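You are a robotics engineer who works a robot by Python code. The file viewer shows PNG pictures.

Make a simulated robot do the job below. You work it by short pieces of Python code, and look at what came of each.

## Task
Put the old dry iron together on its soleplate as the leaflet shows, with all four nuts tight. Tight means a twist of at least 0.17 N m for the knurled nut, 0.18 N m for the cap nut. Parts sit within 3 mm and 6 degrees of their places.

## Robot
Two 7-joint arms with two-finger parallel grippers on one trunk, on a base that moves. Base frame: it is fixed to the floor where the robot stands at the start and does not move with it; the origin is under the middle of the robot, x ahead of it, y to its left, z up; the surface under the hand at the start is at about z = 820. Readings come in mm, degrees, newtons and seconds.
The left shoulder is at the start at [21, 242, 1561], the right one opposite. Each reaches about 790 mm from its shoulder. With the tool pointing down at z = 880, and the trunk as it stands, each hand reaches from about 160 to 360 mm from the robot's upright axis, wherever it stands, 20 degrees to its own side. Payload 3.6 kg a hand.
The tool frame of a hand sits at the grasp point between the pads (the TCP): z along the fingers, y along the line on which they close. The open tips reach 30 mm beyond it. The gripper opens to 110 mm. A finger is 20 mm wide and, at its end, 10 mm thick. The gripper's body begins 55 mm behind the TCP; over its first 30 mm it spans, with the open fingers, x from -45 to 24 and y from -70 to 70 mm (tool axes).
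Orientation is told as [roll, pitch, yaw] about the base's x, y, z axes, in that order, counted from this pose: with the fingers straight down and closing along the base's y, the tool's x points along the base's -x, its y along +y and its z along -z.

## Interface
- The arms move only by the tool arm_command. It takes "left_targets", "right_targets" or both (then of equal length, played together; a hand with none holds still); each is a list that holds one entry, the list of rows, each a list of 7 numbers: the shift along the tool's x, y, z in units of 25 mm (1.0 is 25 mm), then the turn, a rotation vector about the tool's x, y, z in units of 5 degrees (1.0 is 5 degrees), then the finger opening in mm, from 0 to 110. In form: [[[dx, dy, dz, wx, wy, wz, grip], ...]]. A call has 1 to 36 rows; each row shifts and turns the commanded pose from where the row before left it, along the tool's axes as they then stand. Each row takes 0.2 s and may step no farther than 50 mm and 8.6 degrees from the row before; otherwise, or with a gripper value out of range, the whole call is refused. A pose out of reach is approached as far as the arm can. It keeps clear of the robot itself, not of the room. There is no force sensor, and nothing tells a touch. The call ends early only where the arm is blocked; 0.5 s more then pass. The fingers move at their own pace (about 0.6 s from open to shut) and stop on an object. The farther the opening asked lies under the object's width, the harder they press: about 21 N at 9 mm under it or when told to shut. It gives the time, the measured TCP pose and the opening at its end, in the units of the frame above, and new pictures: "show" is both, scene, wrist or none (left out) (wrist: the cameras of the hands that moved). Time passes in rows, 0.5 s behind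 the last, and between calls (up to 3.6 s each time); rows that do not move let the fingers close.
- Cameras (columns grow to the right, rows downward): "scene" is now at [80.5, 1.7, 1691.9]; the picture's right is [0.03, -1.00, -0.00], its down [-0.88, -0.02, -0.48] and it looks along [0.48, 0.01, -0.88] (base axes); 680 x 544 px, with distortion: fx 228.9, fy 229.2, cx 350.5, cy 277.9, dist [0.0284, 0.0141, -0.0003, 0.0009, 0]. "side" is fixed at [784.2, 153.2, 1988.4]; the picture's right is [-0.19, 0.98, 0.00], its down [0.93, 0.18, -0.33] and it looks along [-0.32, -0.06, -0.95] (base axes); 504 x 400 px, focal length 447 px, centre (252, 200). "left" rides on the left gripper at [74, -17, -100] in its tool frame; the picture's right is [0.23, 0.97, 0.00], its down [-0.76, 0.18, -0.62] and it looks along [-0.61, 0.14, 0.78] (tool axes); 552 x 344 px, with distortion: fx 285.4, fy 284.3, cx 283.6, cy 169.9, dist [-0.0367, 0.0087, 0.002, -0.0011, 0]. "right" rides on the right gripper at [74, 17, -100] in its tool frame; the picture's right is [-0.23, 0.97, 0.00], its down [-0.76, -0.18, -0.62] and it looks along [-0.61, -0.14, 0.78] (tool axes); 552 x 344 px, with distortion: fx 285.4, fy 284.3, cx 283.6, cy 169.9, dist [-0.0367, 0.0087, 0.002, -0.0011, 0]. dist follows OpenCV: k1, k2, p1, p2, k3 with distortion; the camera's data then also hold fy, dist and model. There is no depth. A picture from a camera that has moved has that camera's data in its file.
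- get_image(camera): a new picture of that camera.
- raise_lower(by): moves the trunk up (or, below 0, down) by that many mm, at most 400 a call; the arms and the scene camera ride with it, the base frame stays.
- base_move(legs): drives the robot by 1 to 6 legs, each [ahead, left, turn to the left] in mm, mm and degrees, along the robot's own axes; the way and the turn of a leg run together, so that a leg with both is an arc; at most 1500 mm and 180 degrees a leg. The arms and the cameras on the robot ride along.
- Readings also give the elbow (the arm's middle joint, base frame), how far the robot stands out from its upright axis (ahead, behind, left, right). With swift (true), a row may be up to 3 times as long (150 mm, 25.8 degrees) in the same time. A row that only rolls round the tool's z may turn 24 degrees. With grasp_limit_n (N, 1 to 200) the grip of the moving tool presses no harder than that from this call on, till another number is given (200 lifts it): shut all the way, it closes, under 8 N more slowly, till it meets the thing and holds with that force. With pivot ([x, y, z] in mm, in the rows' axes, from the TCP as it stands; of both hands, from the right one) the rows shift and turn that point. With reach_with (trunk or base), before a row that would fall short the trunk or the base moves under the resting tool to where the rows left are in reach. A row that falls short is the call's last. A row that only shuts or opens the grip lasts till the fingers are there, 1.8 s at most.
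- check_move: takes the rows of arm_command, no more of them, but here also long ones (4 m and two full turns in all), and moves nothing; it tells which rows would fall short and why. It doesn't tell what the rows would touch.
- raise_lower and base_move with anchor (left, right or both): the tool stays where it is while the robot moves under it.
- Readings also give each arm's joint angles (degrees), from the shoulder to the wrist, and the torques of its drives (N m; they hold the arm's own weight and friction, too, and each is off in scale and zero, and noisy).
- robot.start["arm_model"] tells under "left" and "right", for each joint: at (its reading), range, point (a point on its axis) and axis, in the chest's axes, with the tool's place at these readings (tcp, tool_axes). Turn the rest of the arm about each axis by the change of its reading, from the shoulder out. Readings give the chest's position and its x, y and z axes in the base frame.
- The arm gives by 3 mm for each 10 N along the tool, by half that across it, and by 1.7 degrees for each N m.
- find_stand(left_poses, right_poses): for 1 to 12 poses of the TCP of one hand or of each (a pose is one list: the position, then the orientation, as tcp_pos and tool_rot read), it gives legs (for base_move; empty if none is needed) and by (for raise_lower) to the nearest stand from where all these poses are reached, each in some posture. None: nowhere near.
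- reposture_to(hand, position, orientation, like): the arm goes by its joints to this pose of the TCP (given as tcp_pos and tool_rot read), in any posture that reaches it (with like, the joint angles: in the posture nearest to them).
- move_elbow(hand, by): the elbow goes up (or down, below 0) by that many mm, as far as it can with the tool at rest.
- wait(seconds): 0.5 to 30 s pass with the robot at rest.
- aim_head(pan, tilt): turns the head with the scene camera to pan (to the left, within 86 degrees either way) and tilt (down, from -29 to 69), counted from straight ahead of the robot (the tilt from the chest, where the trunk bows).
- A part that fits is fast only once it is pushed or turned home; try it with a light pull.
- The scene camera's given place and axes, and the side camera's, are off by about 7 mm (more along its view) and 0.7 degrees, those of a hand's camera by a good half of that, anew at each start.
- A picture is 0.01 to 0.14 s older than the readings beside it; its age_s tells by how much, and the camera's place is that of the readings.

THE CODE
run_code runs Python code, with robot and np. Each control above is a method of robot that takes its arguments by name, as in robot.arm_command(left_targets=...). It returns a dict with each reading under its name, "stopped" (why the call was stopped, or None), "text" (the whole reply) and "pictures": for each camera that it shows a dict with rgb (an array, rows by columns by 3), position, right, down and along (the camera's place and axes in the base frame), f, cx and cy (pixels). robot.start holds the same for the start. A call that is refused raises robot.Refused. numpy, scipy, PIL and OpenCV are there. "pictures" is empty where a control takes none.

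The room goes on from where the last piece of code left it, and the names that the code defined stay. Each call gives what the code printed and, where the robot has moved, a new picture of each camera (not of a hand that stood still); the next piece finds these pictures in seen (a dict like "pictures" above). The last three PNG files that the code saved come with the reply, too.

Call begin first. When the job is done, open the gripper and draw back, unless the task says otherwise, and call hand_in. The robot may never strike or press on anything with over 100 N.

Request:
begin()

```text
The code runs in /workdir/runs/start0.
t: 0.0
left_tcp_pos: [371.5, 176.5, 1085.1]
left_tool_rot: [0.0, 0.0, 0.0]
left_opening: 110.0
left_joint angles: [6.6, -5.2, -6.5, 92.6, 38.8, -123.9, 49.5]
left_joint torques: [8.72, -1.57, -0.58, 5.91, 0.0, -0.08, -0.05]
left_elbow: [84.4, 211.6, 1257.2]
right_tcp_pos: [384.3, -148.8, 1096.2]
right_tool_rot: [0.0, 0.0, 0.1]
right_opening: 110.0
right_joint angles: [63.5, 30.3, -105.3, 90.3, -136.7, 74.4, -131.3]
right_joint torques: [13.83, -1.01, 5.9, 2.41, -0.13, -0.21, -0.08]
right_elbow: [268.8, -376.1, 1427.3]
trunk travel left (down, up): [-674.0, 89.0]
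robot x, y, heading: [-1.3, -4.2, -0.1]
stands out: [443.0, 286.0, 300.0, 447.0]
chest position: [-0.3, -0.0, 1560.7]
chest axes: [[1.0, 0.0, -0.0023], [0.0, 1.0, 0.0], [0.0023, 0.0, 1.0]]
head pan, tilt: [1.5, 61.3]
at 0 s; pictures: scene, right, left, side
```

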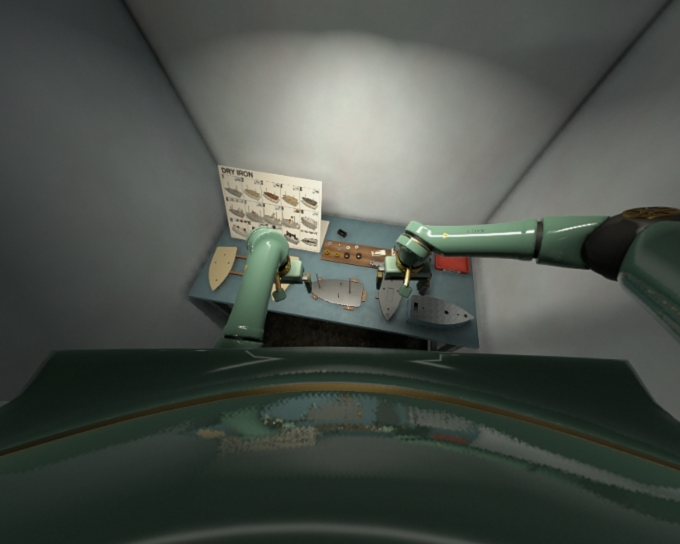

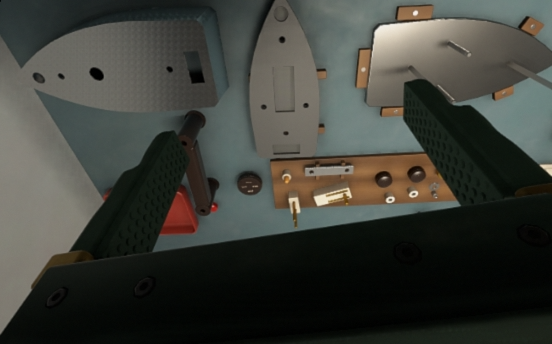

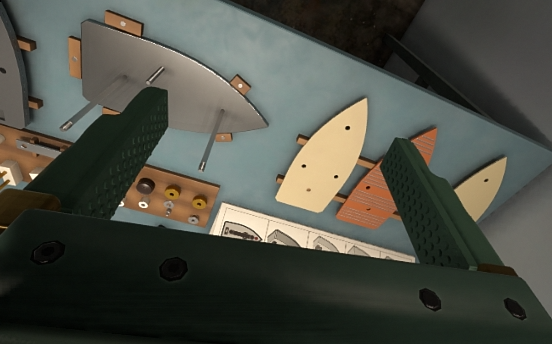

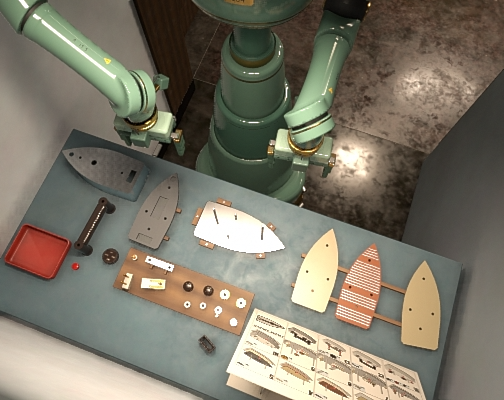

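```python
import cv2, json
from PIL import Image
S=robot.start
print(S.keys())
print(S['arm_model'])
for k,p in S['pictures'].items():
    print(k,{a:b for a,b in p.items() if a!='rgb'})
def up(p,name,box=None,s=3):
    im=p['rgb'] if isinstance(p,dict) else p
    if box: im=im[box[1]:box[3],box[0]:box[2]]
    im=cv2.resize(im,None,fx=s,fy=s,interpolation=cv2.INTER_CUBIC)
    Image.fromarray(im).save(name)
up(S['pictures']['scene'],'a.png',(180,150,490,360),5)
up(S['pictures']['side'],'b.png',(0,110,504,400),3)
```

```text
dict_keys(['stopped', 'text', 't', 'left_tcp_pos', 'left_tool_rot', 'left_opening', 'left_joint angles', 'left_joint torques', 'left_elbow', 'right_tcp_pos', 'right_tool_rot', 'right_opening', 'right_joint angles', 'right_joint torques', 'right_elbow', 'trunk travel left (down, up)', 'robot x, y, heading', 'stands out', 'chest position', 'chest axes', 'head pan, tilt', 'pictures', 'arm_model'])
{'left': {'at': [6.62, -5.16, -6.46, 92.64, 38.77, -123.92, 49.48], 'range': [[-66.0, 170.0], [-23.0, 147.0], [-147.0, 147.0], [2.0, 144.0], [-164.0, 164.0], [-164.0, 164.0], [-172.0, 172.0]], 'point': [[19.5, 173.8, 0.2], [19.5, 241.8, 0.2], [30.2, 233.4, -92.3], [84.1, 210.4, -304.8], [179.1, 197.7, -317.7], [370.9, 176.6, -284.3], [371.0, 176.6, -339.3]], 'axis': [[0.0, -1.0, 0.0], [0.9933, 0.0, 0.1156], [-0.1151, 0.09, 0.9893], [-0.1221, -0.9896, 0.0758], [-0.9795, 0.1078, -0.1704], [-0.6593, -0.5626, 0.4988], [-0.0022, 0.0, 1.0]], 'slides': [False, False, False, False, False, False, False], 'tcp': [371.3, 176.6, -474.3], 'tool_axes': [[-1.0, 0.0, -0.0022], [0.0, 1.0, 0.0], [0.0022, 0.0, -1.0]]}, 'right': {'at': [63.5, 30.34, -105.3, 90.35, -136.66, 74.43, -131.32], 'range': [[-66.0, 170.0], [-23.0, 147.0], [-147.0, 147.0], [2.0, 144.0], [-164.0, 164.0], [-164.0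, 164.0], [-172.0, 172.0]], 'point': [[19.5, -173.6, 0.3], [19.5, -241.6, 0.3], [91.8, -288.9, -35.7], [269.8, -375.0, -133.0], [321.3, -312.6, -185.9], [382.8, -148.9, -274.2], [382.9, -149.0, -329.2]], 'axis': [[0.0, -1.0, 0.0], [-0.4458, 0.0, -0.8951], [0.7725, -0.5052, -0.3847], [0.5493, 0.2277, 0.804], [0.3139, 0.8355, -0.4511], [-0.6492, 0.5717, -0.5017], [0.0021, -0.0004, -1.0]], 'slides': [False, False, False, False, False, False, False], 'tcp': [383.2, -149.0, -464.2], 'tool_axes': [[-1.0, 0.0002, -0.0021], [0.0002, 1.0, -0.0004], [0.0021, -0.0004, -1.0]]}}
scene {'position': array([  80.5,    1.7, 1691.9]), 'right': array([ 2.600e-02, -9.997e-01, -1.000e-04]), 'down': array([-0.877 , -0.0228, -0.4799]), 'along': array([ 0.4797,  0.0126, -0.8773]), 'f': 228.9, 'cx': 350.5, 'cy': 277.9, 'fy': 229.2, 'dist': array([ 0.0284,  0.0141, -0.0003,  0.0009,  0.    ]), 'model': 'radial', 'age_s': 0.048}
right {'position': array([ 311. , -130.1, 1195.7]), 'right': array([2.275e-01, 9.738e-01, 6.000e-04]), 'down': array([ 0.7626, -0.1785,  0.6217]), 'along': array([ 0.6056, -0.141 , -0.7832]), 'f': 285.4, 'cx': 283.6, 'cy': 169.9, 'fy': 284.3, 'dist': array([-0.0367,  0.0087,  0.002 , -0.0011,  0.    ]), 'model': 'radial', 'age_s': 0.026}
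left {'position': array([ 298.7,  157.6, 1184.6]), 'right': array([-2.27e-01,  9.74e-01, -6.00e-04]), 'down': array([0.7611, 0.1777, 0.6239]), 'along': array([ 0.6077,  0.1411, -0.7815]), 'f': 285.4, 'cx': 283.6, 'cy': 169.9, 'fy': 284.3, 'dist': array([-0.0367,  0.0087,  0.002 , -0.0011,  0.    ]), 'model': 'radial', 'age_s': 0.036}
side {'position': array([ 784.2,  153.2, 1988.4]), 'right': array([-0.194,  0.981,  0.   ]), 'down': array([ 0.9275,  0.1834, -0.3256]), 'along': array([-0.3194, -0.0632, -0.9455]), 'f': 447.3, 'cx': 252.0, 'cy': 200.0, 'age_s': 0.048}
at 0 s; pictures: a.png, b.png
```

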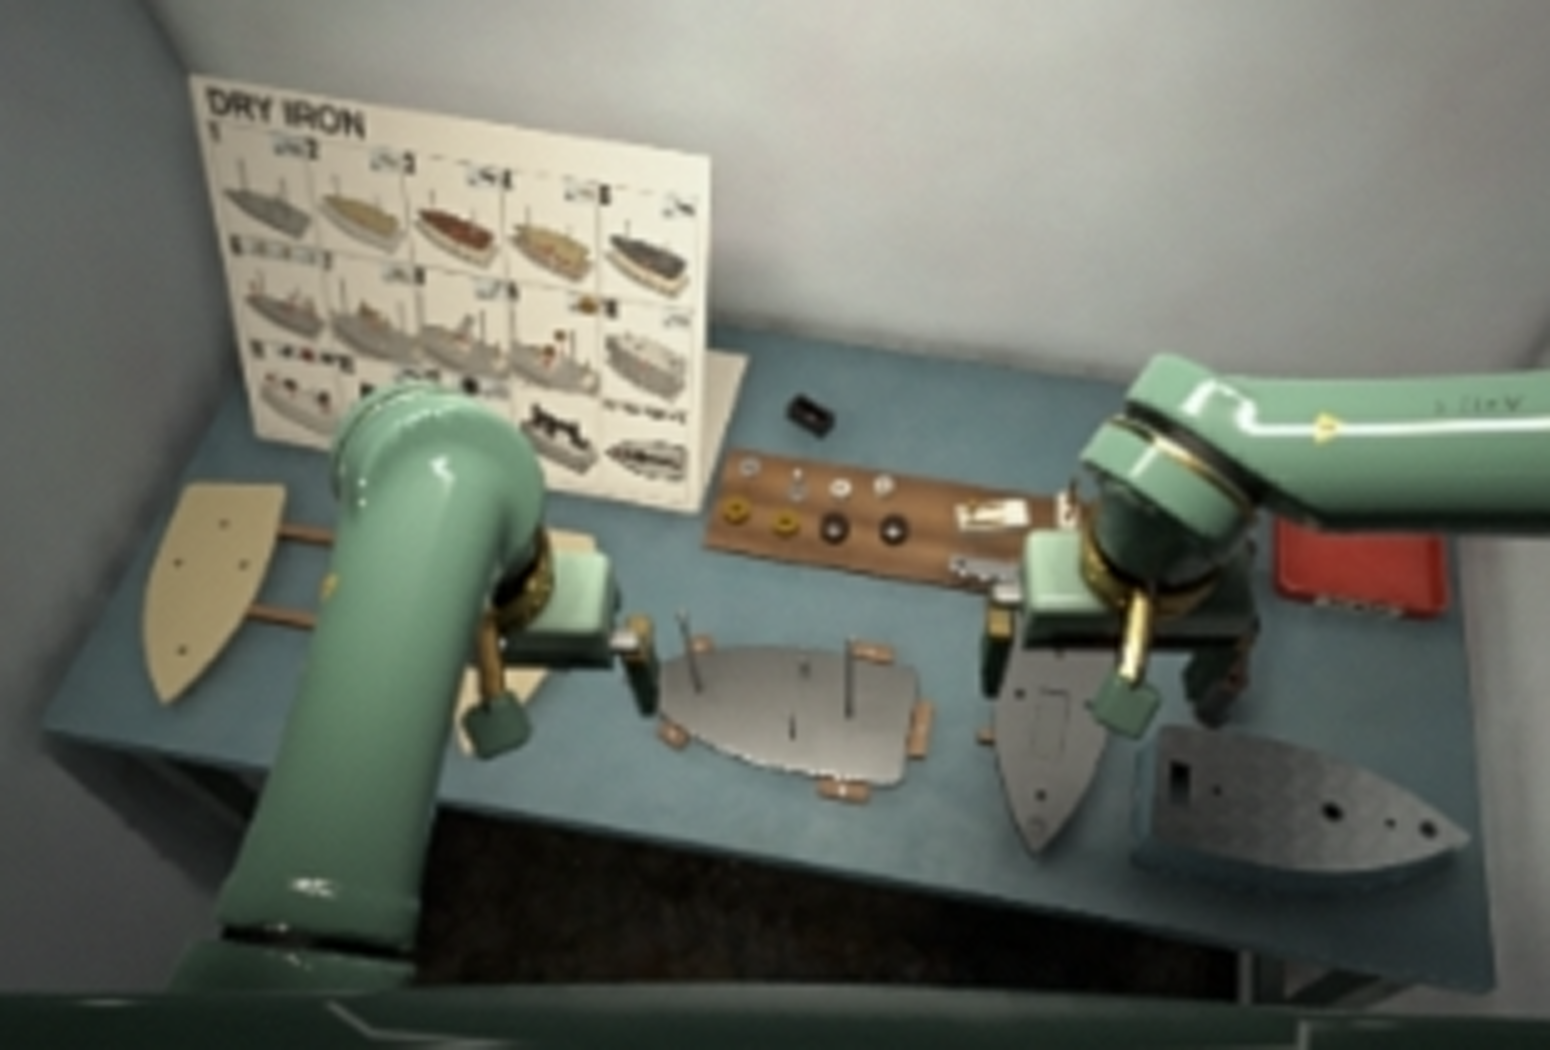

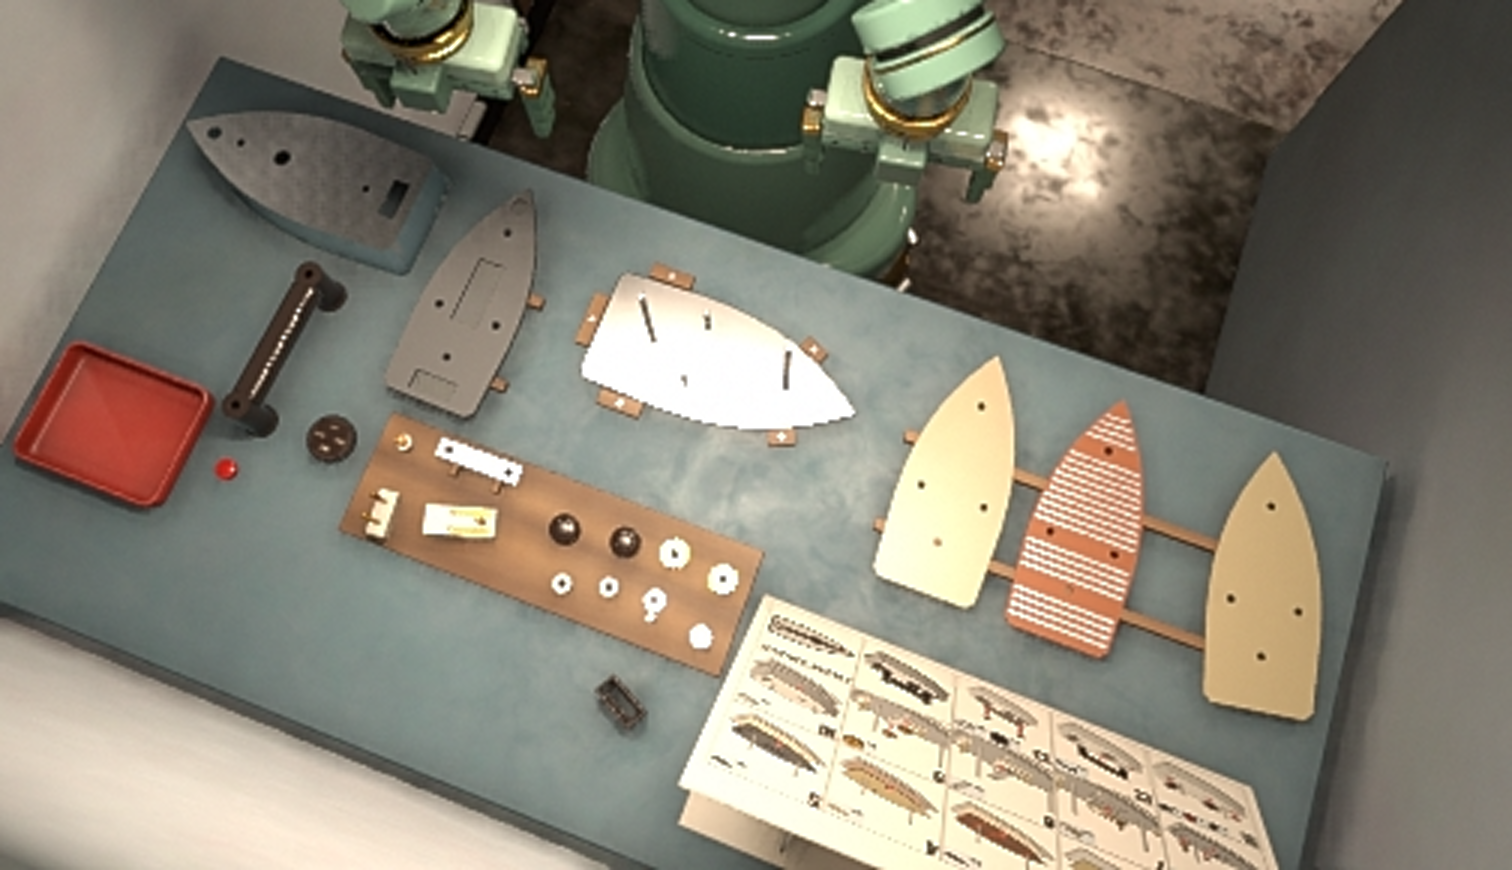

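```python
from scipy.spatial.transform import Rotation as Rot
np.set_printoptions(precision=1,suppress=True,linewidth=150)
R0=np.diag([-1.,1,-1])
def rpy2R(rpy): return Rot.from_euler('xyz',rpy,degrees=True).as_matrix()@R0
def R2rpy(R): return Rot.from_matrix(R@R0.T).as_euler('xyz',degrees=True)
def Kd(p):
    K=np.array([[p['f'],0,p['cx']],[0,p.get('fy',p['f']),p['cy']],[0,0,1.]])
    return K,np.array(p.get('dist',np.zeros(5)),float)
def camR(p):
    M=np.array([p['right'],p['down'],p['along']],float).T
    u,s,vt=np.linalg.svd(M); return u@vt
def ray(p,uv):
    K,d=Kd(p)
    n=cv2.undistortPointsIter(np.array(uv,float).reshape(-1,1,2),K,d,None,None,(3,50,1e-9)).reshape(-1,2)
    v=np.c_[n,np.ones(len(n))]@camR(p).T
    return v/np.linalg.norm(v,axis=1,keepdims=True)
def onz(p,uv,z):
    v=ray(p,uv); o=np.array(p['position'],float)
    r=o+v*((z-o[2])/v[:,2:3])
    return r[0] if np.ndim(uv)==1 else r
def proj(p,P):
    K,d=Kd(p); Q=(np.array(P,float).reshape(-1,3)-p['position'])@camR(p)
    r=cv2.projectPoints(Q,np.zeros(3),np.zeros(3),K,d)[0].reshape(-1,2)
    return r[0] if np.ndim(P)==1 else r
def tri(obs):
    A=np.zeros((3,3));b=np.zeros(3)
    for p,uv in obs:
        v=ray(p,uv)[0];M=np.eye(3)-np.outer(v,v);A+=M;b+=M@p['position']
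    X=np.linalg.solve(A,b)
    return X,[round(float(np.linalg.norm(proj(p,X)-uv)),1) for p,uv in obs]
sc=S['pictures']['scene'];sd=S['pictures']['side']
A=lambda u,v:(u/5+180,v/5+150); B=lambda u,v:(u/3,v/3+110)
for n,a,b in [('leaf br',(697,513),(765,597)),('leaf tr',(710,155),(680,785)),('leaf bl',(255,437),(1253,783)),('table fl',(45,727),(1388,462)),('table fr',(1495,988),(222,58)),
  ('board',(705,548),(765,552)),('mica3 tip',(166,705),(1274,452)),('cover tip',(1470,835),(188,125)),('press tip',(1038,855),(530,190)),('stud f top',(682,612),(788,350)),('stud r top',(850,640),(641,295)),('stud f bot',(700,690),(786,388)),('stud r bot',(849,716),(654,340)),('black',(810,415),(620,703))]:
    print(n,tri([(sc,A(*a)),(sd,B(*b))]))
```

```text
leaf br (array([675.7, 148.8, 838.5]), [2.1, 3.7])
leaf tr (array([ 821.8,  121.3, 1101. ]), [2.2, 4.5])
leaf bl (array([741.2, 558.5, 847.7]), [2.6, 4.6])
table fl (array([455.3, 657.7, 830.2]), [2.6, 3.4])
table fr (array([ 278. , -470.5,  821.7]), [1.6, 2.0])
board (array([639.4, 140.2, 836.3]), [1.7, 3.0])
mica3 tip (array([469.7, 555.6, 847.1]), [3.0, 4.1])
cover tip (array([ 374.1, -448. ,  880. ]), [1.5, 1.9])
press tip (array([ 361.3, -137.5,  844.2]), [1.3, 1.8])
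stud f top (array([497.9, 129.9, 967.5]), [2.1, 3.2])
stud r top (array([477.1,   6.5, 969.1]), [2.1, 3.1])
stud f bot (array([496.9, 131.2, 840.8]), [1.9, 3.0])
stud r bot (array([477. ,   7.6, 839.6]), [1.8, 2.8])
black (array([781.8,  50.6, 850.3]), [2.0, 4.0])
at 0 s; pictures: none, as the robot has not moved
```

```python
last=dict(S)
def upd(r):
    global last
    last=r
    if r.get('stopped'): print('STOPPED:',r['stopped'])
    return r
def pose(h,r=None):
    r=r or last
    return np.array(r[h+'_tcp_pos'],float),rpy2R(r[h+'_tool_rot'])
def st():
    r=last
    for h in('left','right'): print(h,r[h+'_tcp_pos'],r[h+'_tool_rot'],r[h+'_opening'],r[h+'_joint angles'],'elb',r[h+'_elbow'])
    print('t',r['t'],'base',r['robot x, y, heading'],'chest',r['chest position'],r['chest axes'][0],r['trunk travel left (down, up)'],r['stands out'])
r=upd(robot.raise_lower(by=-250,anchor='both'))
print(r['text'])
```

```text
t: 0.5
left_tcp_pos: [371.4, 176.6, 1085.1]
left_tool_rot: [0.0, 0.0, 0.0]
left_opening: 110.0
left_joint angles: [6.6, -5.2, -6.5, 92.6, 38.8, -123.9, 49.5]
left_joint torques: [8.74, -1.58, -0.25, 5.71, 0.02, -0.05, 0.0]
left_elbow: [84.4, 211.6, 1257.2]
left hand out of reach, approached as far as the arm can: row 1
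right_tcp_pos: [384.4, -148.9, 1096.2]
right_tool_rot: [0.0, 0.0, 0.1]
right_opening: 110.0
right_joint angles: [63.5, 30.3, -105.3, 90.3, -136.7, 74.4, -131.3]
right_joint torques: [13.84, -0.63, 5.55, 2.91, -0.08, -0.17, -0.09]
right_elbow: [268.8, -376.1, 1427.3]
trunk travel left (down, up): [-674.0, 89.0]
robot x, y, heading: [-1.3, -4.2, -0.1]
stands out: [443.0, 286.0, 300.0, 447.0]
chest position: [-0.3, -0.0, 1560.7]
chest axes: [[1.0, 0.0, -0.0023], [0.0, 1.0, 0.0], [0.0023, 0.0, 1.0]]
head pan, tilt: [1.5, 61.3]
at 1 s; pictures: scene, side
```

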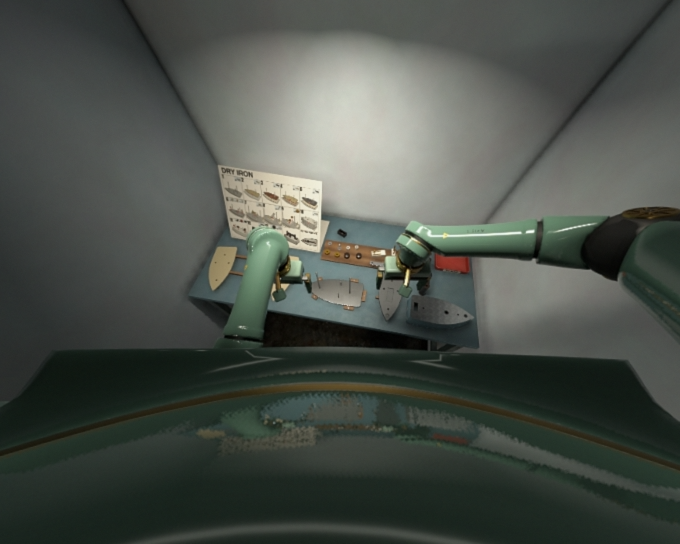

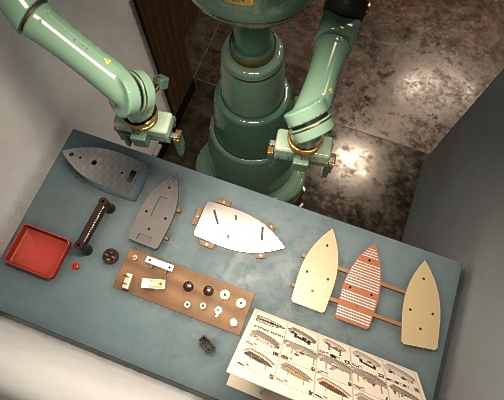

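```python
from scipy.optimize import least_squares
AM=S['arm_model']
def rotv(ax,deg):
    ax=np.array(ax,float);return Rot.from_rotvec(ax/np.linalg.norm(ax)*np.radians(deg)).as_matrix()
def fk_chest(h,q):
    m=AM[h];R=np.eye(3);t=np.zeros(3);pts=[]
    for i in range(7):
        p=np.array(m['point'][i]);pts.append(R@p+t)
        Ri=rotv(m['axis'][i],q[i]-m['at'][i]);t=t+R@(p-Ri@p);R=R@Ri
    return R@np.array(m['tcp'])+t,R@np.array(m['tool_axes']).T,np.array(pts)
def chest(r=None):
    r=r or last;return np.array(r['chest position'],float),np.array(r['chest axes'],float).T
def fk(h,q,ch=None):
    c,C=ch or chest();p,R,pts=fk_chest(h,q);return C@p+c,C@R,pts@C.T+c
def ik(h,P,R,q0,ch=None,w=0.02):
    rg=np.array(AM[h]['range'])
    def f(q):
        p,Rr,_=fk(h,q,ch);return np.r_[p-P,Rot.from_matrix(Rr@R.T).as_rotvec()*300,w*(q-q0)]
    s=least_squares(f,np.clip(q0,rg[:,0]+2.1,rg[:,1]-2.1),bounds=(rg[:,0]+2,rg[:,1]-2))
    return s.x,np.linalg.norm(s.fun[:6])
print(fk('left',last['left_joint angles'])[:2],fk('right',last['right_joint angles'])[:2])
rng=np.random.default_rng(0)
for h in ('left','right'):
    P,R=pose(h);rg=np.array(AM[h]['range'])
    for i in range(12):
        q,e=ik(h,P,R,rng.uniform(rg[:,0],rg[:,1]),w=0.005)
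        if e<2: print(h,q,fk(h,q)[2][3])
print(robot.find_stand(left_poses=[[480,70,840,0,0,0],[560,550,840,0,0,0],[660,100,840,0,0,0]],right_poses=[[480,70,840,0,0,0],[400,-350,850,0,0,0],[600,-330,840,0,0,0]]))
```

```text
(array([ 369.6,  175.9, 1085.3]), array([[-1.,  0., -0.],
       [ 0.,  1., -0.],
       [ 0., -0., -1.]])) (array([ 382.2, -148.8, 1095.6]), array([[-1.,  0.,  0.],
       [ 0.,  1., -0.],
       [-0., -0., -1.]]))
left [  7.7  -0.3 -11.5  92.2 138.  123.9 148.5] [  88.4  234.3 1255.3]
left [  56.8   35.5  -98.2   92.3 -142.5   77.2 -136.1] [ 243.2  399.3 1408.5]
left [  80.2   25.4 -133.9   92.3 -118.9   50.2 -115.8] [ 302.1  356.9 1490.8]
left [  86.2   19.  -145.    92.3 -110.3   39.7 -109.6] [ 317.3  327.6 1516.1]
left [ 41.9  34.9 -76.9  92.2  77.1 -90.7  84.6] [ 205.5  397.1 1362.5]
right [  9.5 -21.    5.8  89.9 117.4 119.9 133.6] [  95.5 -132.5 1277.2]
right [  15.3    9.1  -27.9   89.9   57.8 -123.    70.5] [ 125.6 -277.6 1268.4]
right [   9.5  -21.     5.8   89.9   19.1 -120.    35.4] [  95.4 -132.5 1277.2]
right [  9.5 -21.    5.8  89.9 117.4 119.9 133.6] [  95.5 -132.5 1277.2]
right [   9.2  -15.    -0.8   89.9   27.9 -123.1   43.4] [  95.6 -160.6 1268. ]
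{'stopped': None, 'text': 'legs: [[225.0, 0.0, 0.0]]\nby: -300.0', 'legs': [[225.0, 0.0, 0.0]], 'by': -300.0, 'pictures': {}}
at 1 s; pictures: scene, side
```

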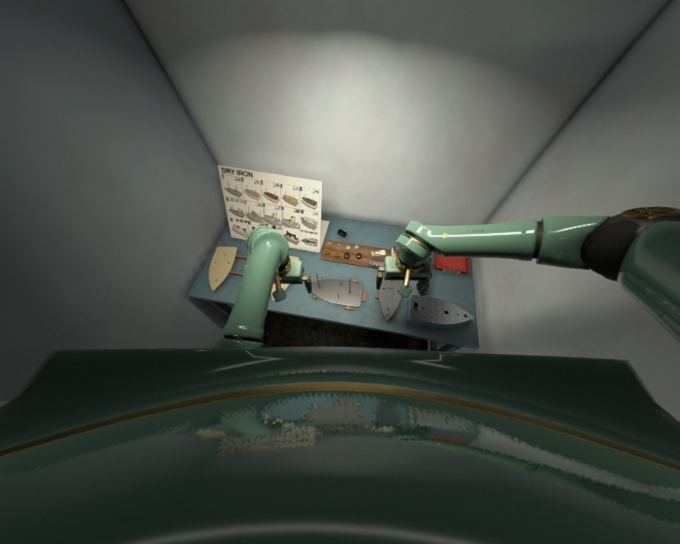

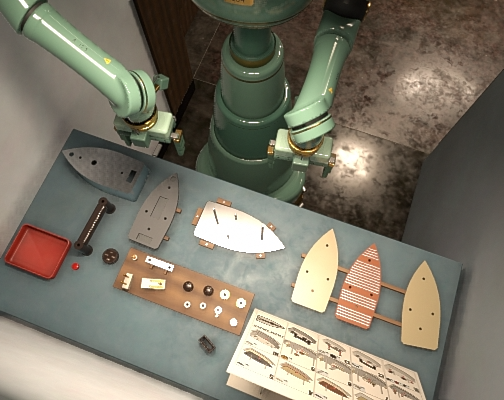

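```python
r=upd(robot.move_elbow(hand='left',by=170));st()
r=upd(robot.raise_lower(by=-200,anchor='both'));st();print(r['text'])
```

```text
left [371.4, 176.2, 1085.6] [0.0, 0.0, 0.0] 110.0 [61.9, 35.0, -105.4, 93.2, 82.2, -72.7, 88.9] elb [257.8, 399.5, 1424.4]
right [384.0, -148.6, 1096.3] [0.0, 0.1, 0.1] 110.0 [63.7, 30.5, -105.3, 90.7, -136.6, 74.6, -131.3] elb [271.1, -378.6, 1426.9]
t 3.0 base [-1.3, -4.2, -0.1] chest [0.9, -0.0, 1559.3] [1.0, 0.0001, -0.0023] [-674.0, 89.0] [443.0, 286.0, 470.0, 448.0]
left [371.8, 176.1, 1085.9] [0.0, 0.0, 0.0] 110.0 [88.0, 44.9, -102.2, 119.0, 108.1, -93.7, 103.6] elb [274.4, 441.8, 1341.9]
right [383.3, -149.3, 1095.7] [0.0, 0.0, 0.1] 110.0 [87.9, 39.6, -99.6, 115.5, -127.4, 96.4, -132.3] elb [291.5, -417.0, 1340.1]
t 6.5 base [-1.3, -4.2, -0.1] chest [13.2, 0.5, 1364.3] [0.9994, 0.0, -0.036] [-474.0, 289.0] [443.0, 286.0, 509.0, 484.0]
t: 6.5
left_tcp_pos: [371.8, 176.1, 1085.9]
left_tool_rot: [0.0, 0.0, 0.0]
left_opening: 110.0
left_joint angles: [88.0, 44.9, -102.2, 119.0, 108.1, -93.7, 103.6]
left_joint torques: [11.86, 0.51, 7.52, 0.58, -0.09, 0.04, -0.05]
left_elbow: [274.4, 441.8, 1341.9]
right_tcp_pos: [383.3, -149.3, 1095.7]
right_tool_rot: [0.0, 0.0, 0.1]
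right_opening: 110.0
right_joint angles: [87.9, 39.6, -99.6, 115.5, -127.4, 96.4, -132.3]
right_joint torques: [13.09, -1.59, 6.5, 1.18, -0.2, -0.25, 0.03]
right_elbow: [291.5, -417.0, 1340.1]
trunk travel left (down, up): [-474.0, 289.0]
robot x, y, heading: [-1.3, -4.2, -0.1]
stands out: [443.0, 286.0, 509.0, 484.0]
chest position: [13.2, 0.5, 1364.3]
chest axes: [[0.9994, 0.0, -0.036], [0.0, 1.0, 0.0], [0.036, 0.0, 0.9994]]
head pan, tilt: [1.5, 61.3]
at 6 s; pictures: scene, side
```

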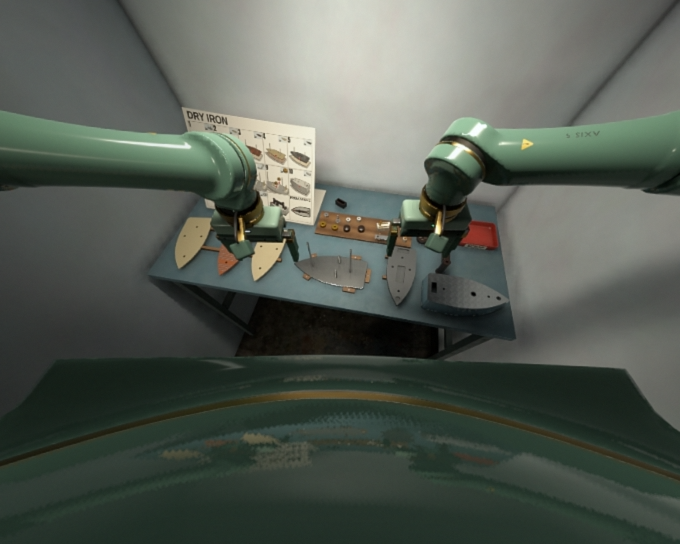

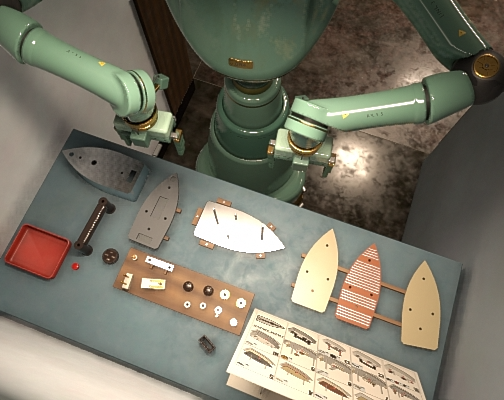

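```python
sc2=seen['scene'];sd=seen['side']
up(sc2,'a.png',None,2);up(sd,'b.png',None,3)
print(onz(sc2,[(148,273),(516,340),(500,215),(322,182)],820))
for uv in [(680,15),(600,103),(510,205),(105,0),(180,100)]:
    v=ray(sc2,uv)[0];print(uv,v*100,np.degrees(np.arctan2(v[1],v[0])))
print(onz(sd,[(462,264),(73,129),(0,312),(224,400)],820))
print(onz(sd,[(504,72),(425,160),(402,240)],0))
print(sc2['position'])
```

```text
[[ 465.2  680.9  820. ]
 [ 274.1 -467.8  820. ]
 [ 755.8 -558.4  820. ]
 [ 932.3  146.8  820. ]]
(680, 15) [ 73.6 -64.2 -21.6] -41.09979298249702
(600, 103) [ 71.  -61.8 -33.9] -41.0455257156969
(510, 205) [ 61.7 -53.  -58.3] -40.656176690287715
(105, 0) [ 79.8  56.7 -20.4] 35.36226825834028
(180, 100) [ 77.5  51.8 -36.3] 33.737186865076666
[[ 457.1  652.1  820. ]
 [ 275.7 -480.6  820. ]
 [ 809.4 -495.2  820. ]
 [ 899.3  107.6  820. ]]
[[-835.1 1172.7    0. ]
 [-251.6  803.8    0. ]
 [ 169.   728.9   -0. ]]
[  96.     1.8 1493.6]
at 6 s; pictures: a.png, b.png
```

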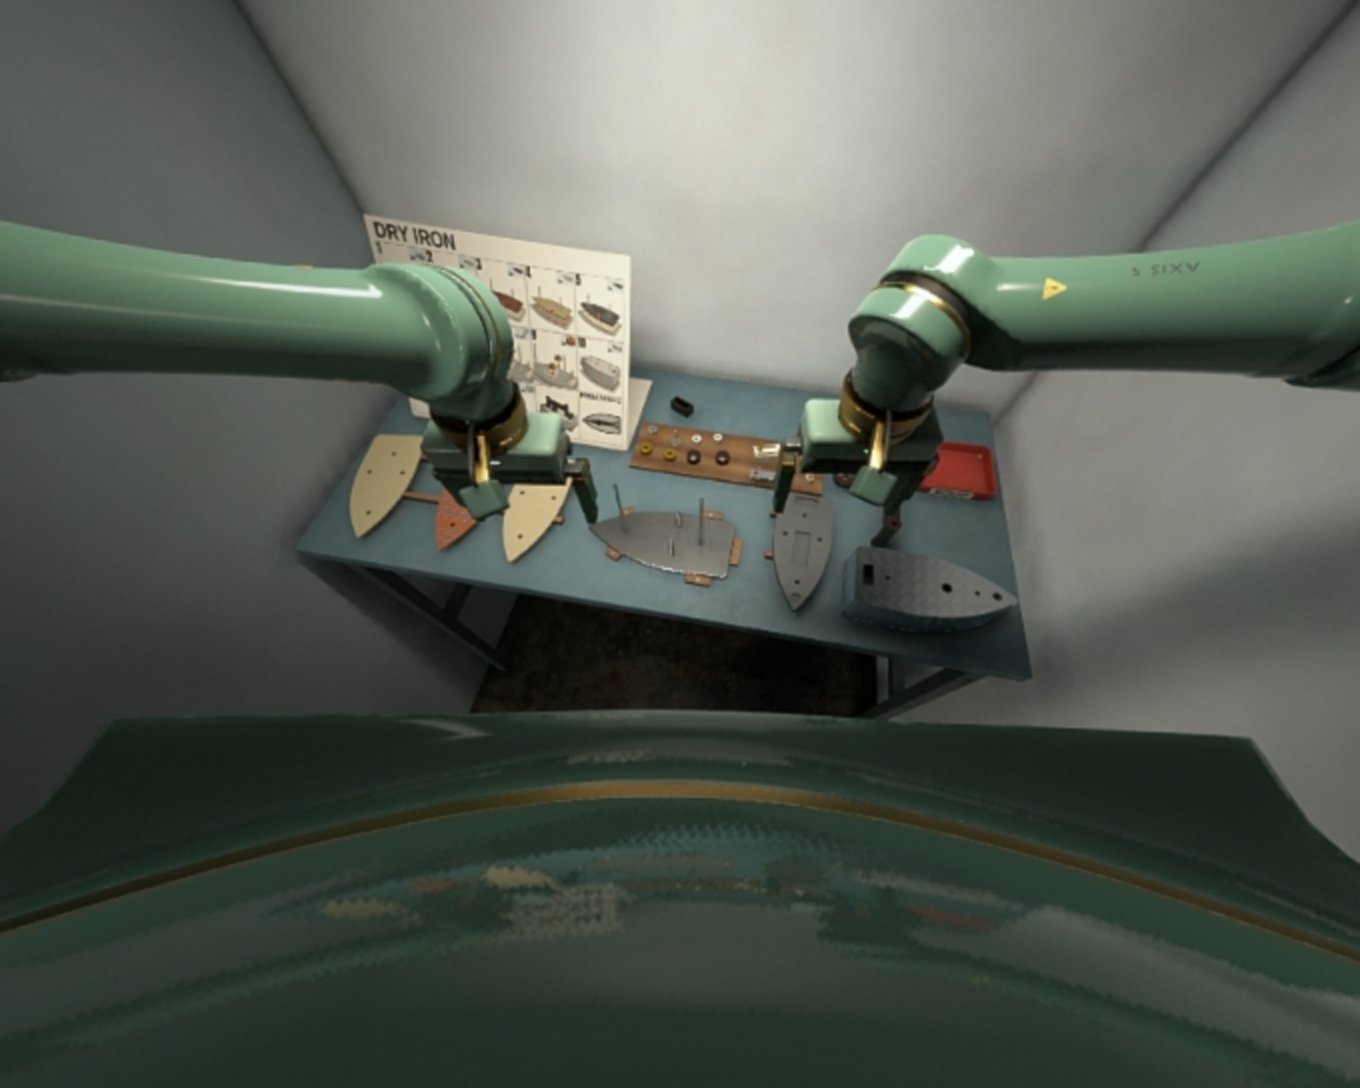

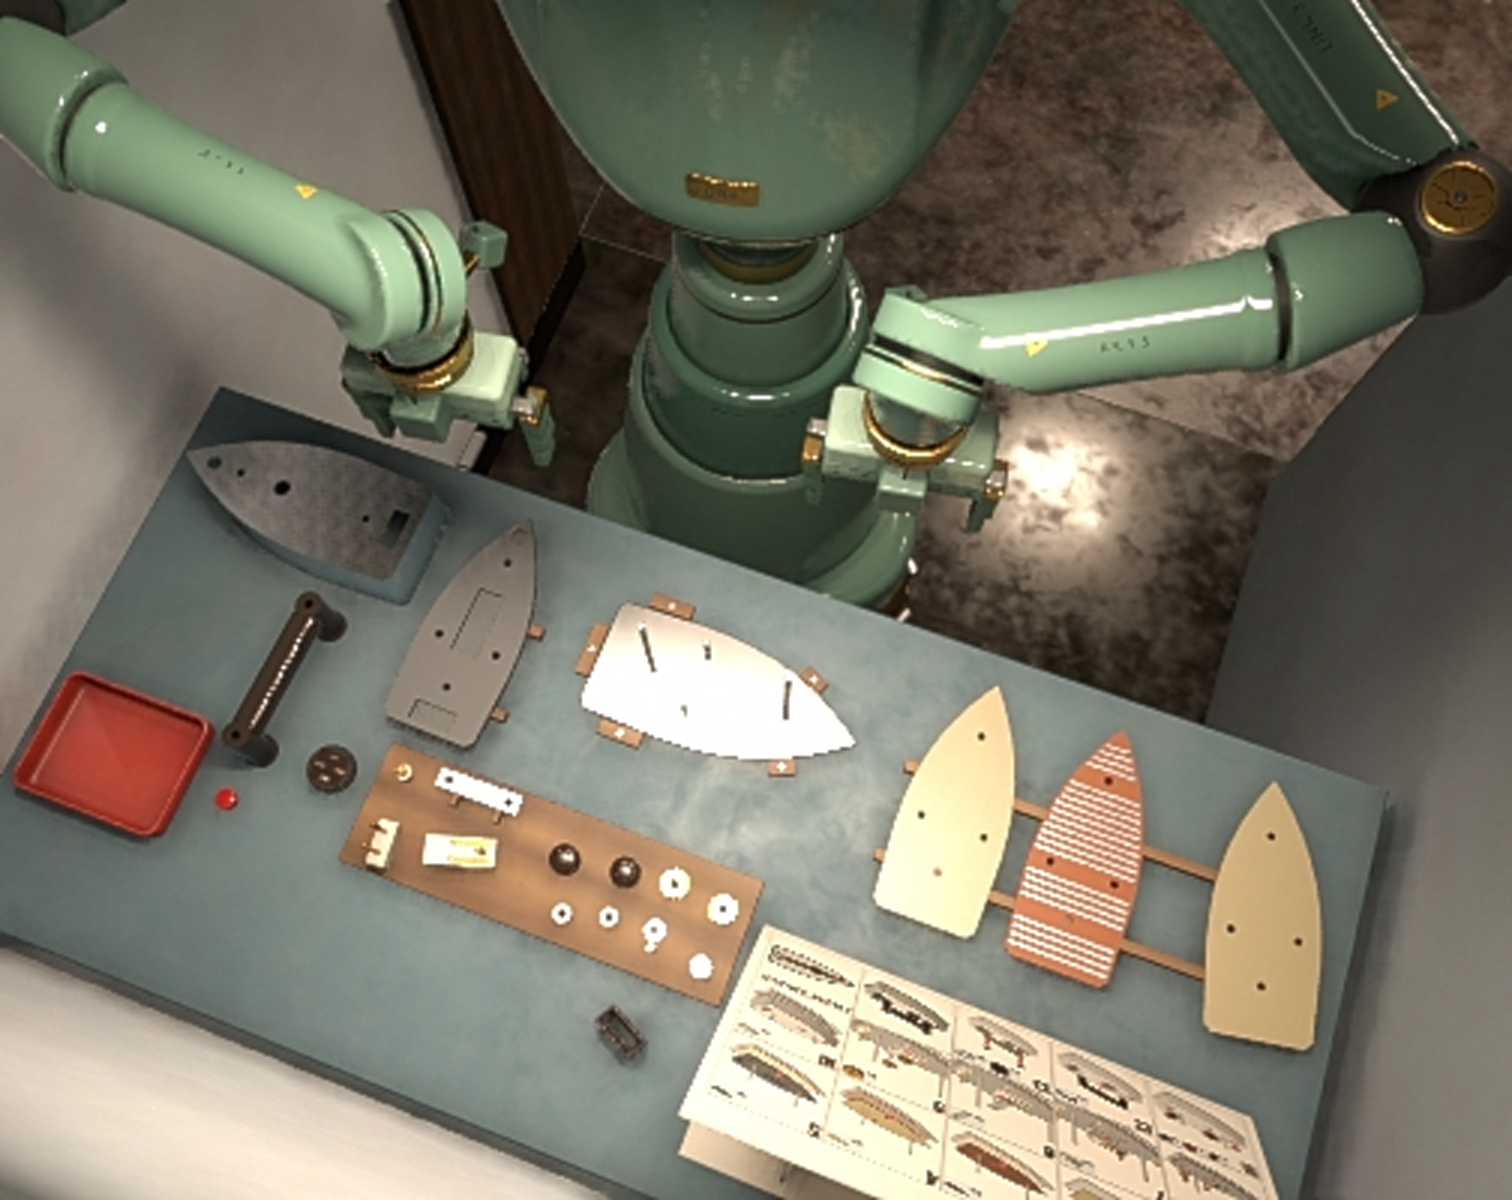

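```python
r=upd(robot.base_move(legs=[[20,148,0],[0,0,-9]]));st()
r=upd(robot.base_move(legs=[[50,0,0]]));st()
up(r['pictures']['scene'],'a.png',None,2)
```

```text
left [415.1, 263.0, 1086.0] [0.0, 0.0, -9.2] 110.0 [88.0, 44.8, -102.2, 119.0, 108.1, -93.7, 103.6] elb [361.8, 541.6, 1339.1]
right [375.3, -59.2, 1095.2] [0.1, 0.1, -9.2] 110.0 [87.8, 39.6, -99.6, 115.4, -127.5, 96.3, -132.3] elb [239.0, -311.5, 1341.0]
t 8.7 base [17.3, 148.8, -8.9] chest [32.6, 147.2, 1362.6] [0.9865, -0.1596, -0.0363] [-477.0, 286.0] [443.0, 292.0, 509.0, 483.0]
left [463.1, 255.7, 1086.8] [0.0, 0.0, -9.2] 110.0 [88.0, 44.8, -102.2, 119.0, 108.1, -93.7, 103.6] elb [410.0, 532.4, 1338.6]
right [421.8, -67.9, 1095.7] [0.1, 0.0, -9.2] 110.0 [87.9, 39.5, -99.6, 115.4, -127.5, 96.3, -132.3] elb [291.1, -319.9, 1339.3]
t 10.1 base [65.0, 138.6, -9.2] chest [81.1, 138.2, 1363.5] [0.9866, -0.1595, -0.0352] [-477.0, 286.0] [442.0, 314.0, 509.0, 484.0]
at 10 s; pictures: scene, right, left, side, a.png
```

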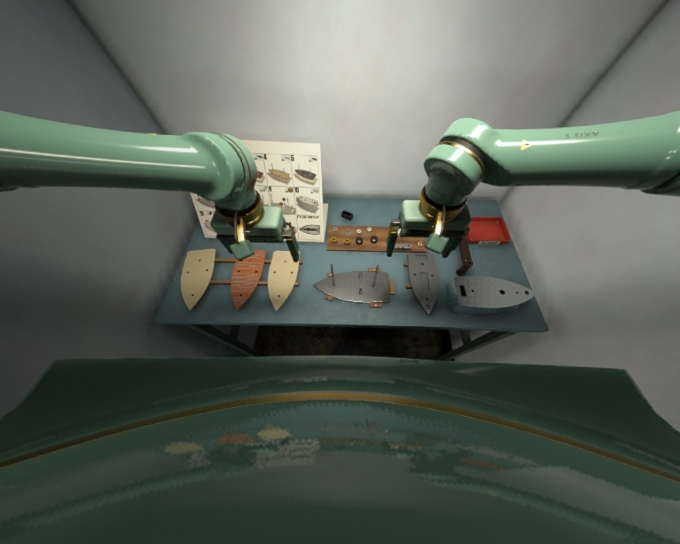

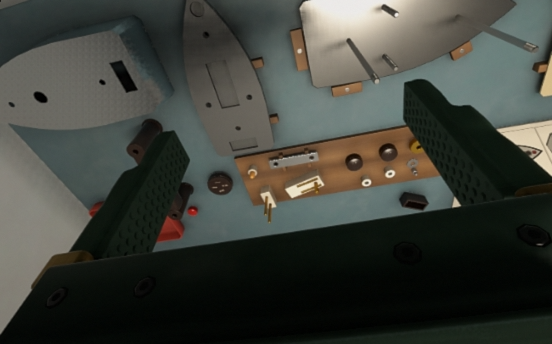

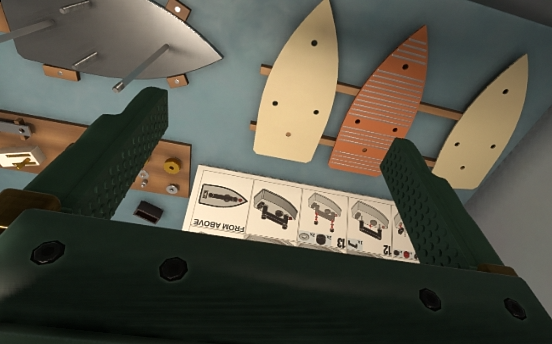

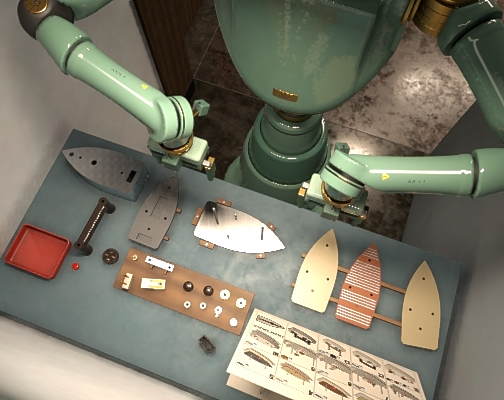

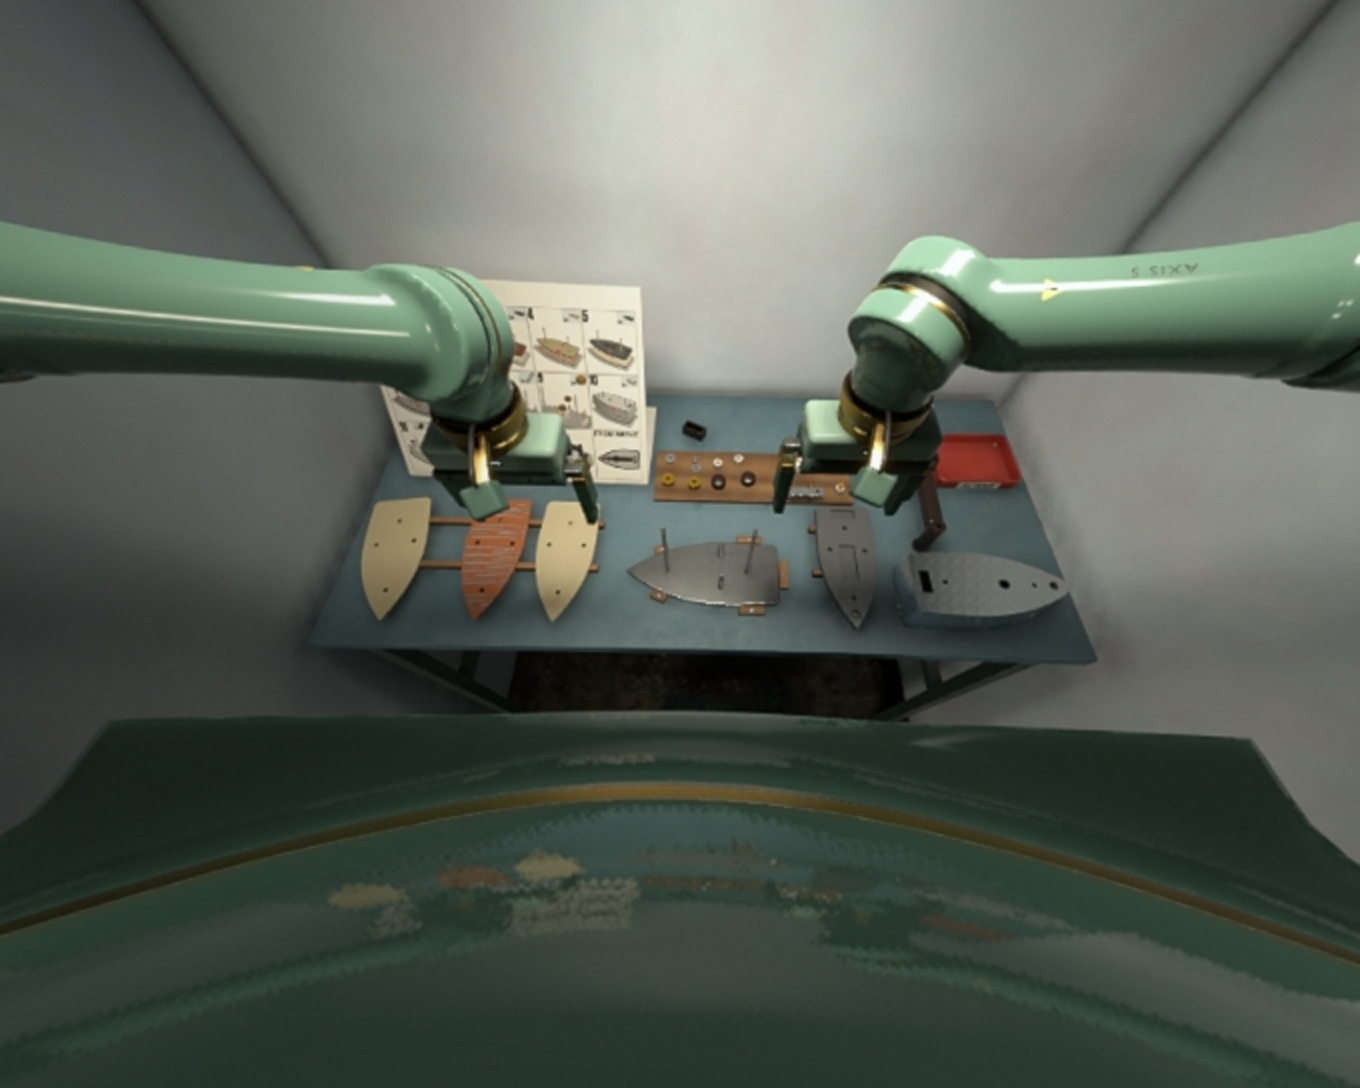

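```python
TH=-9.1
RW=rotv([0,0,1],TH)   # table axes in base
def W2B(p): return np.array(p,float)@RW.T
def B2W(p): return np.array(p,float)@RW
def wpose(h,r=None):
    P,R=pose(h,r);return B2W(P),RW.T@R
def wcam(p):
    q=dict(p)
    for k in('position','right','down','along'): q[k]=B2W(p[k])
    return q
cmd={};grip={'left':110.,'right':110.}
def sync(hs=('left','right')):
    for h in hs: cmd[h]=wpose(h)
sync()
def mkrows(P0,Ra,P1,Rb,g,v=30,w=7,nmin=1):
    rv=Rot.from_matrix(Ra.T@Rb).as_rotvec()
    n=int(max(nmin,np.ceil(np.linalg.norm(P1-P0)/v),np.ceil(np.degrees(np.linalg.norm(rv))/w)))
    rows=[];Rc=Ra
    for i in range(n):
        rows.append([float(x) for x in np.r_[Rc.T@(P1-P0)/n/25,np.degrees(rv)/n/5,g]])
        Rc=Rc@Rot.from_rotvec(rv/n).as_matrix()
    return rows
def wst(h):
    P,R=wpose(h);e=B2W(last[h+'_elbow'])
    d=P-cmd[h][0];dr=np.degrees(Rot.from_matrix(R@cmd[h][1].T).as_rotvec())
    print(h,P,R2rpy(R),'op',last[h+'_opening'],'err',d,dr,'elb',e,'q',np.array(last[h+'_joint angles']).round().astype(int))
class Short(Exception):pass
def send(h,rows,show='none',**kw):
    for i in range(0,len(rows),36):
        r=upd(robot.arm_command(**{h+'_targets':[rows[i:i+36]]},show=show if i+36>=len(rows) else 'none',**kw))
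        bad=[l for l in r['text'].split('\n') if 'reach' in l or 'block' in l or 'short' in l]
        if bad or r['stopped']:
            print('!!',bad,r['stopped']);sync([h]);wst(h);raise Short()
    return r
def go(h,P=None,R=None,g=None,v=30,w=7,d=None,nmin=1,q=True,**kw):
    P0,Ra=cmd[h]
    P=P0.copy() if P is None else np.array(P,float)
    if d is not None:P=P+np.array(d,float)
    if R is None:R=Ra
    elif np.ndim(R)==1:R=rpy2R(R)
    if g is not None:grip[h]=float(g)
    r=send(h,mkrows(P0,Ra,P,R,grip[h],v,w,nmin),**kw)
    cmd[h]=(P,R)
    if q:wst(h)
    return r
def snap(c):
    r=robot.get_image(camera=c);p=wcam(r['pictures'][c])
    if c in('left','right'):
        p['tcp']=wpose(c,r if c+'_tcp_pos' in r else None);p['hand']=c
    return p
CAMP={'left':np.array([74,-17,-100.]),'right':np.array([74,17,-100.])}
CAMR={h:pose(h,S)[1].T@camR(S['pictures'][h]) for h in('left','right')}
for h in CAMP: print(pose(h,S)[1].T@(S['pictures'][h]['position']-pose(h,S)[0]));print(CAMR[h]*100)
def lookpose(h,X,R,dist,uv=(276,100)):
    d=CAMR[h]@np.array([(uv[0]-283.6)/285.4,(uv[1]-169.9)/284.3,1]);d/=np.linalg.norm(d)
    return np.array(X,float)-R@(CAMP[h]+d*dist)
LO=np.array([644,254,825.]);LU=np.array([0.485,0,0.875]);LV=np.array([0,1.,0])
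Rl=rpy2R([0,-37,-7])
P=lookpose('left',LO+LU*150+LV*180,Rl,260);print(P,Rl[:,2])
go('left',P,Rl)
p=snap('left');print(p.keys());up(p['rgb'][::-1,::-1],'a.png',None,3)
```

```text
[ 72.8 -18.9 -99.5]
[[ 22.7 -76.1 -60.8]
 [ 97.4  17.8  14.1]
 [  0.1 -62.4  78.2]]
[ 73.3  18.8 -99.5]
[[-22.9 -76.2 -60.5]
 [ 97.3 -18.  -14.2]
 [ -0.1 -62.2  78.3]]
[ 608.7  446.2 1044.6] [ 0.6 -0.1 -0.8]
left [ 610.9  444.7 1044.6] [  0.1 -36.8  -7.4] op 110.0 err [ 2.1 -1.5  0. ] [ 0.1  0.2 -0.3] elb [ 275.3  622.  1287.3] q [ 72  53 -92  93  61 -53  65]
dict_keys(['position', 'right', 'down', 'along', 'f', 'cx', 'cy', 'fy', 'dist', 'model', 'age_s', 'rgb', 'tcp', 'hand'])
at 12 s; pictures: scene, left, side, a.png
```

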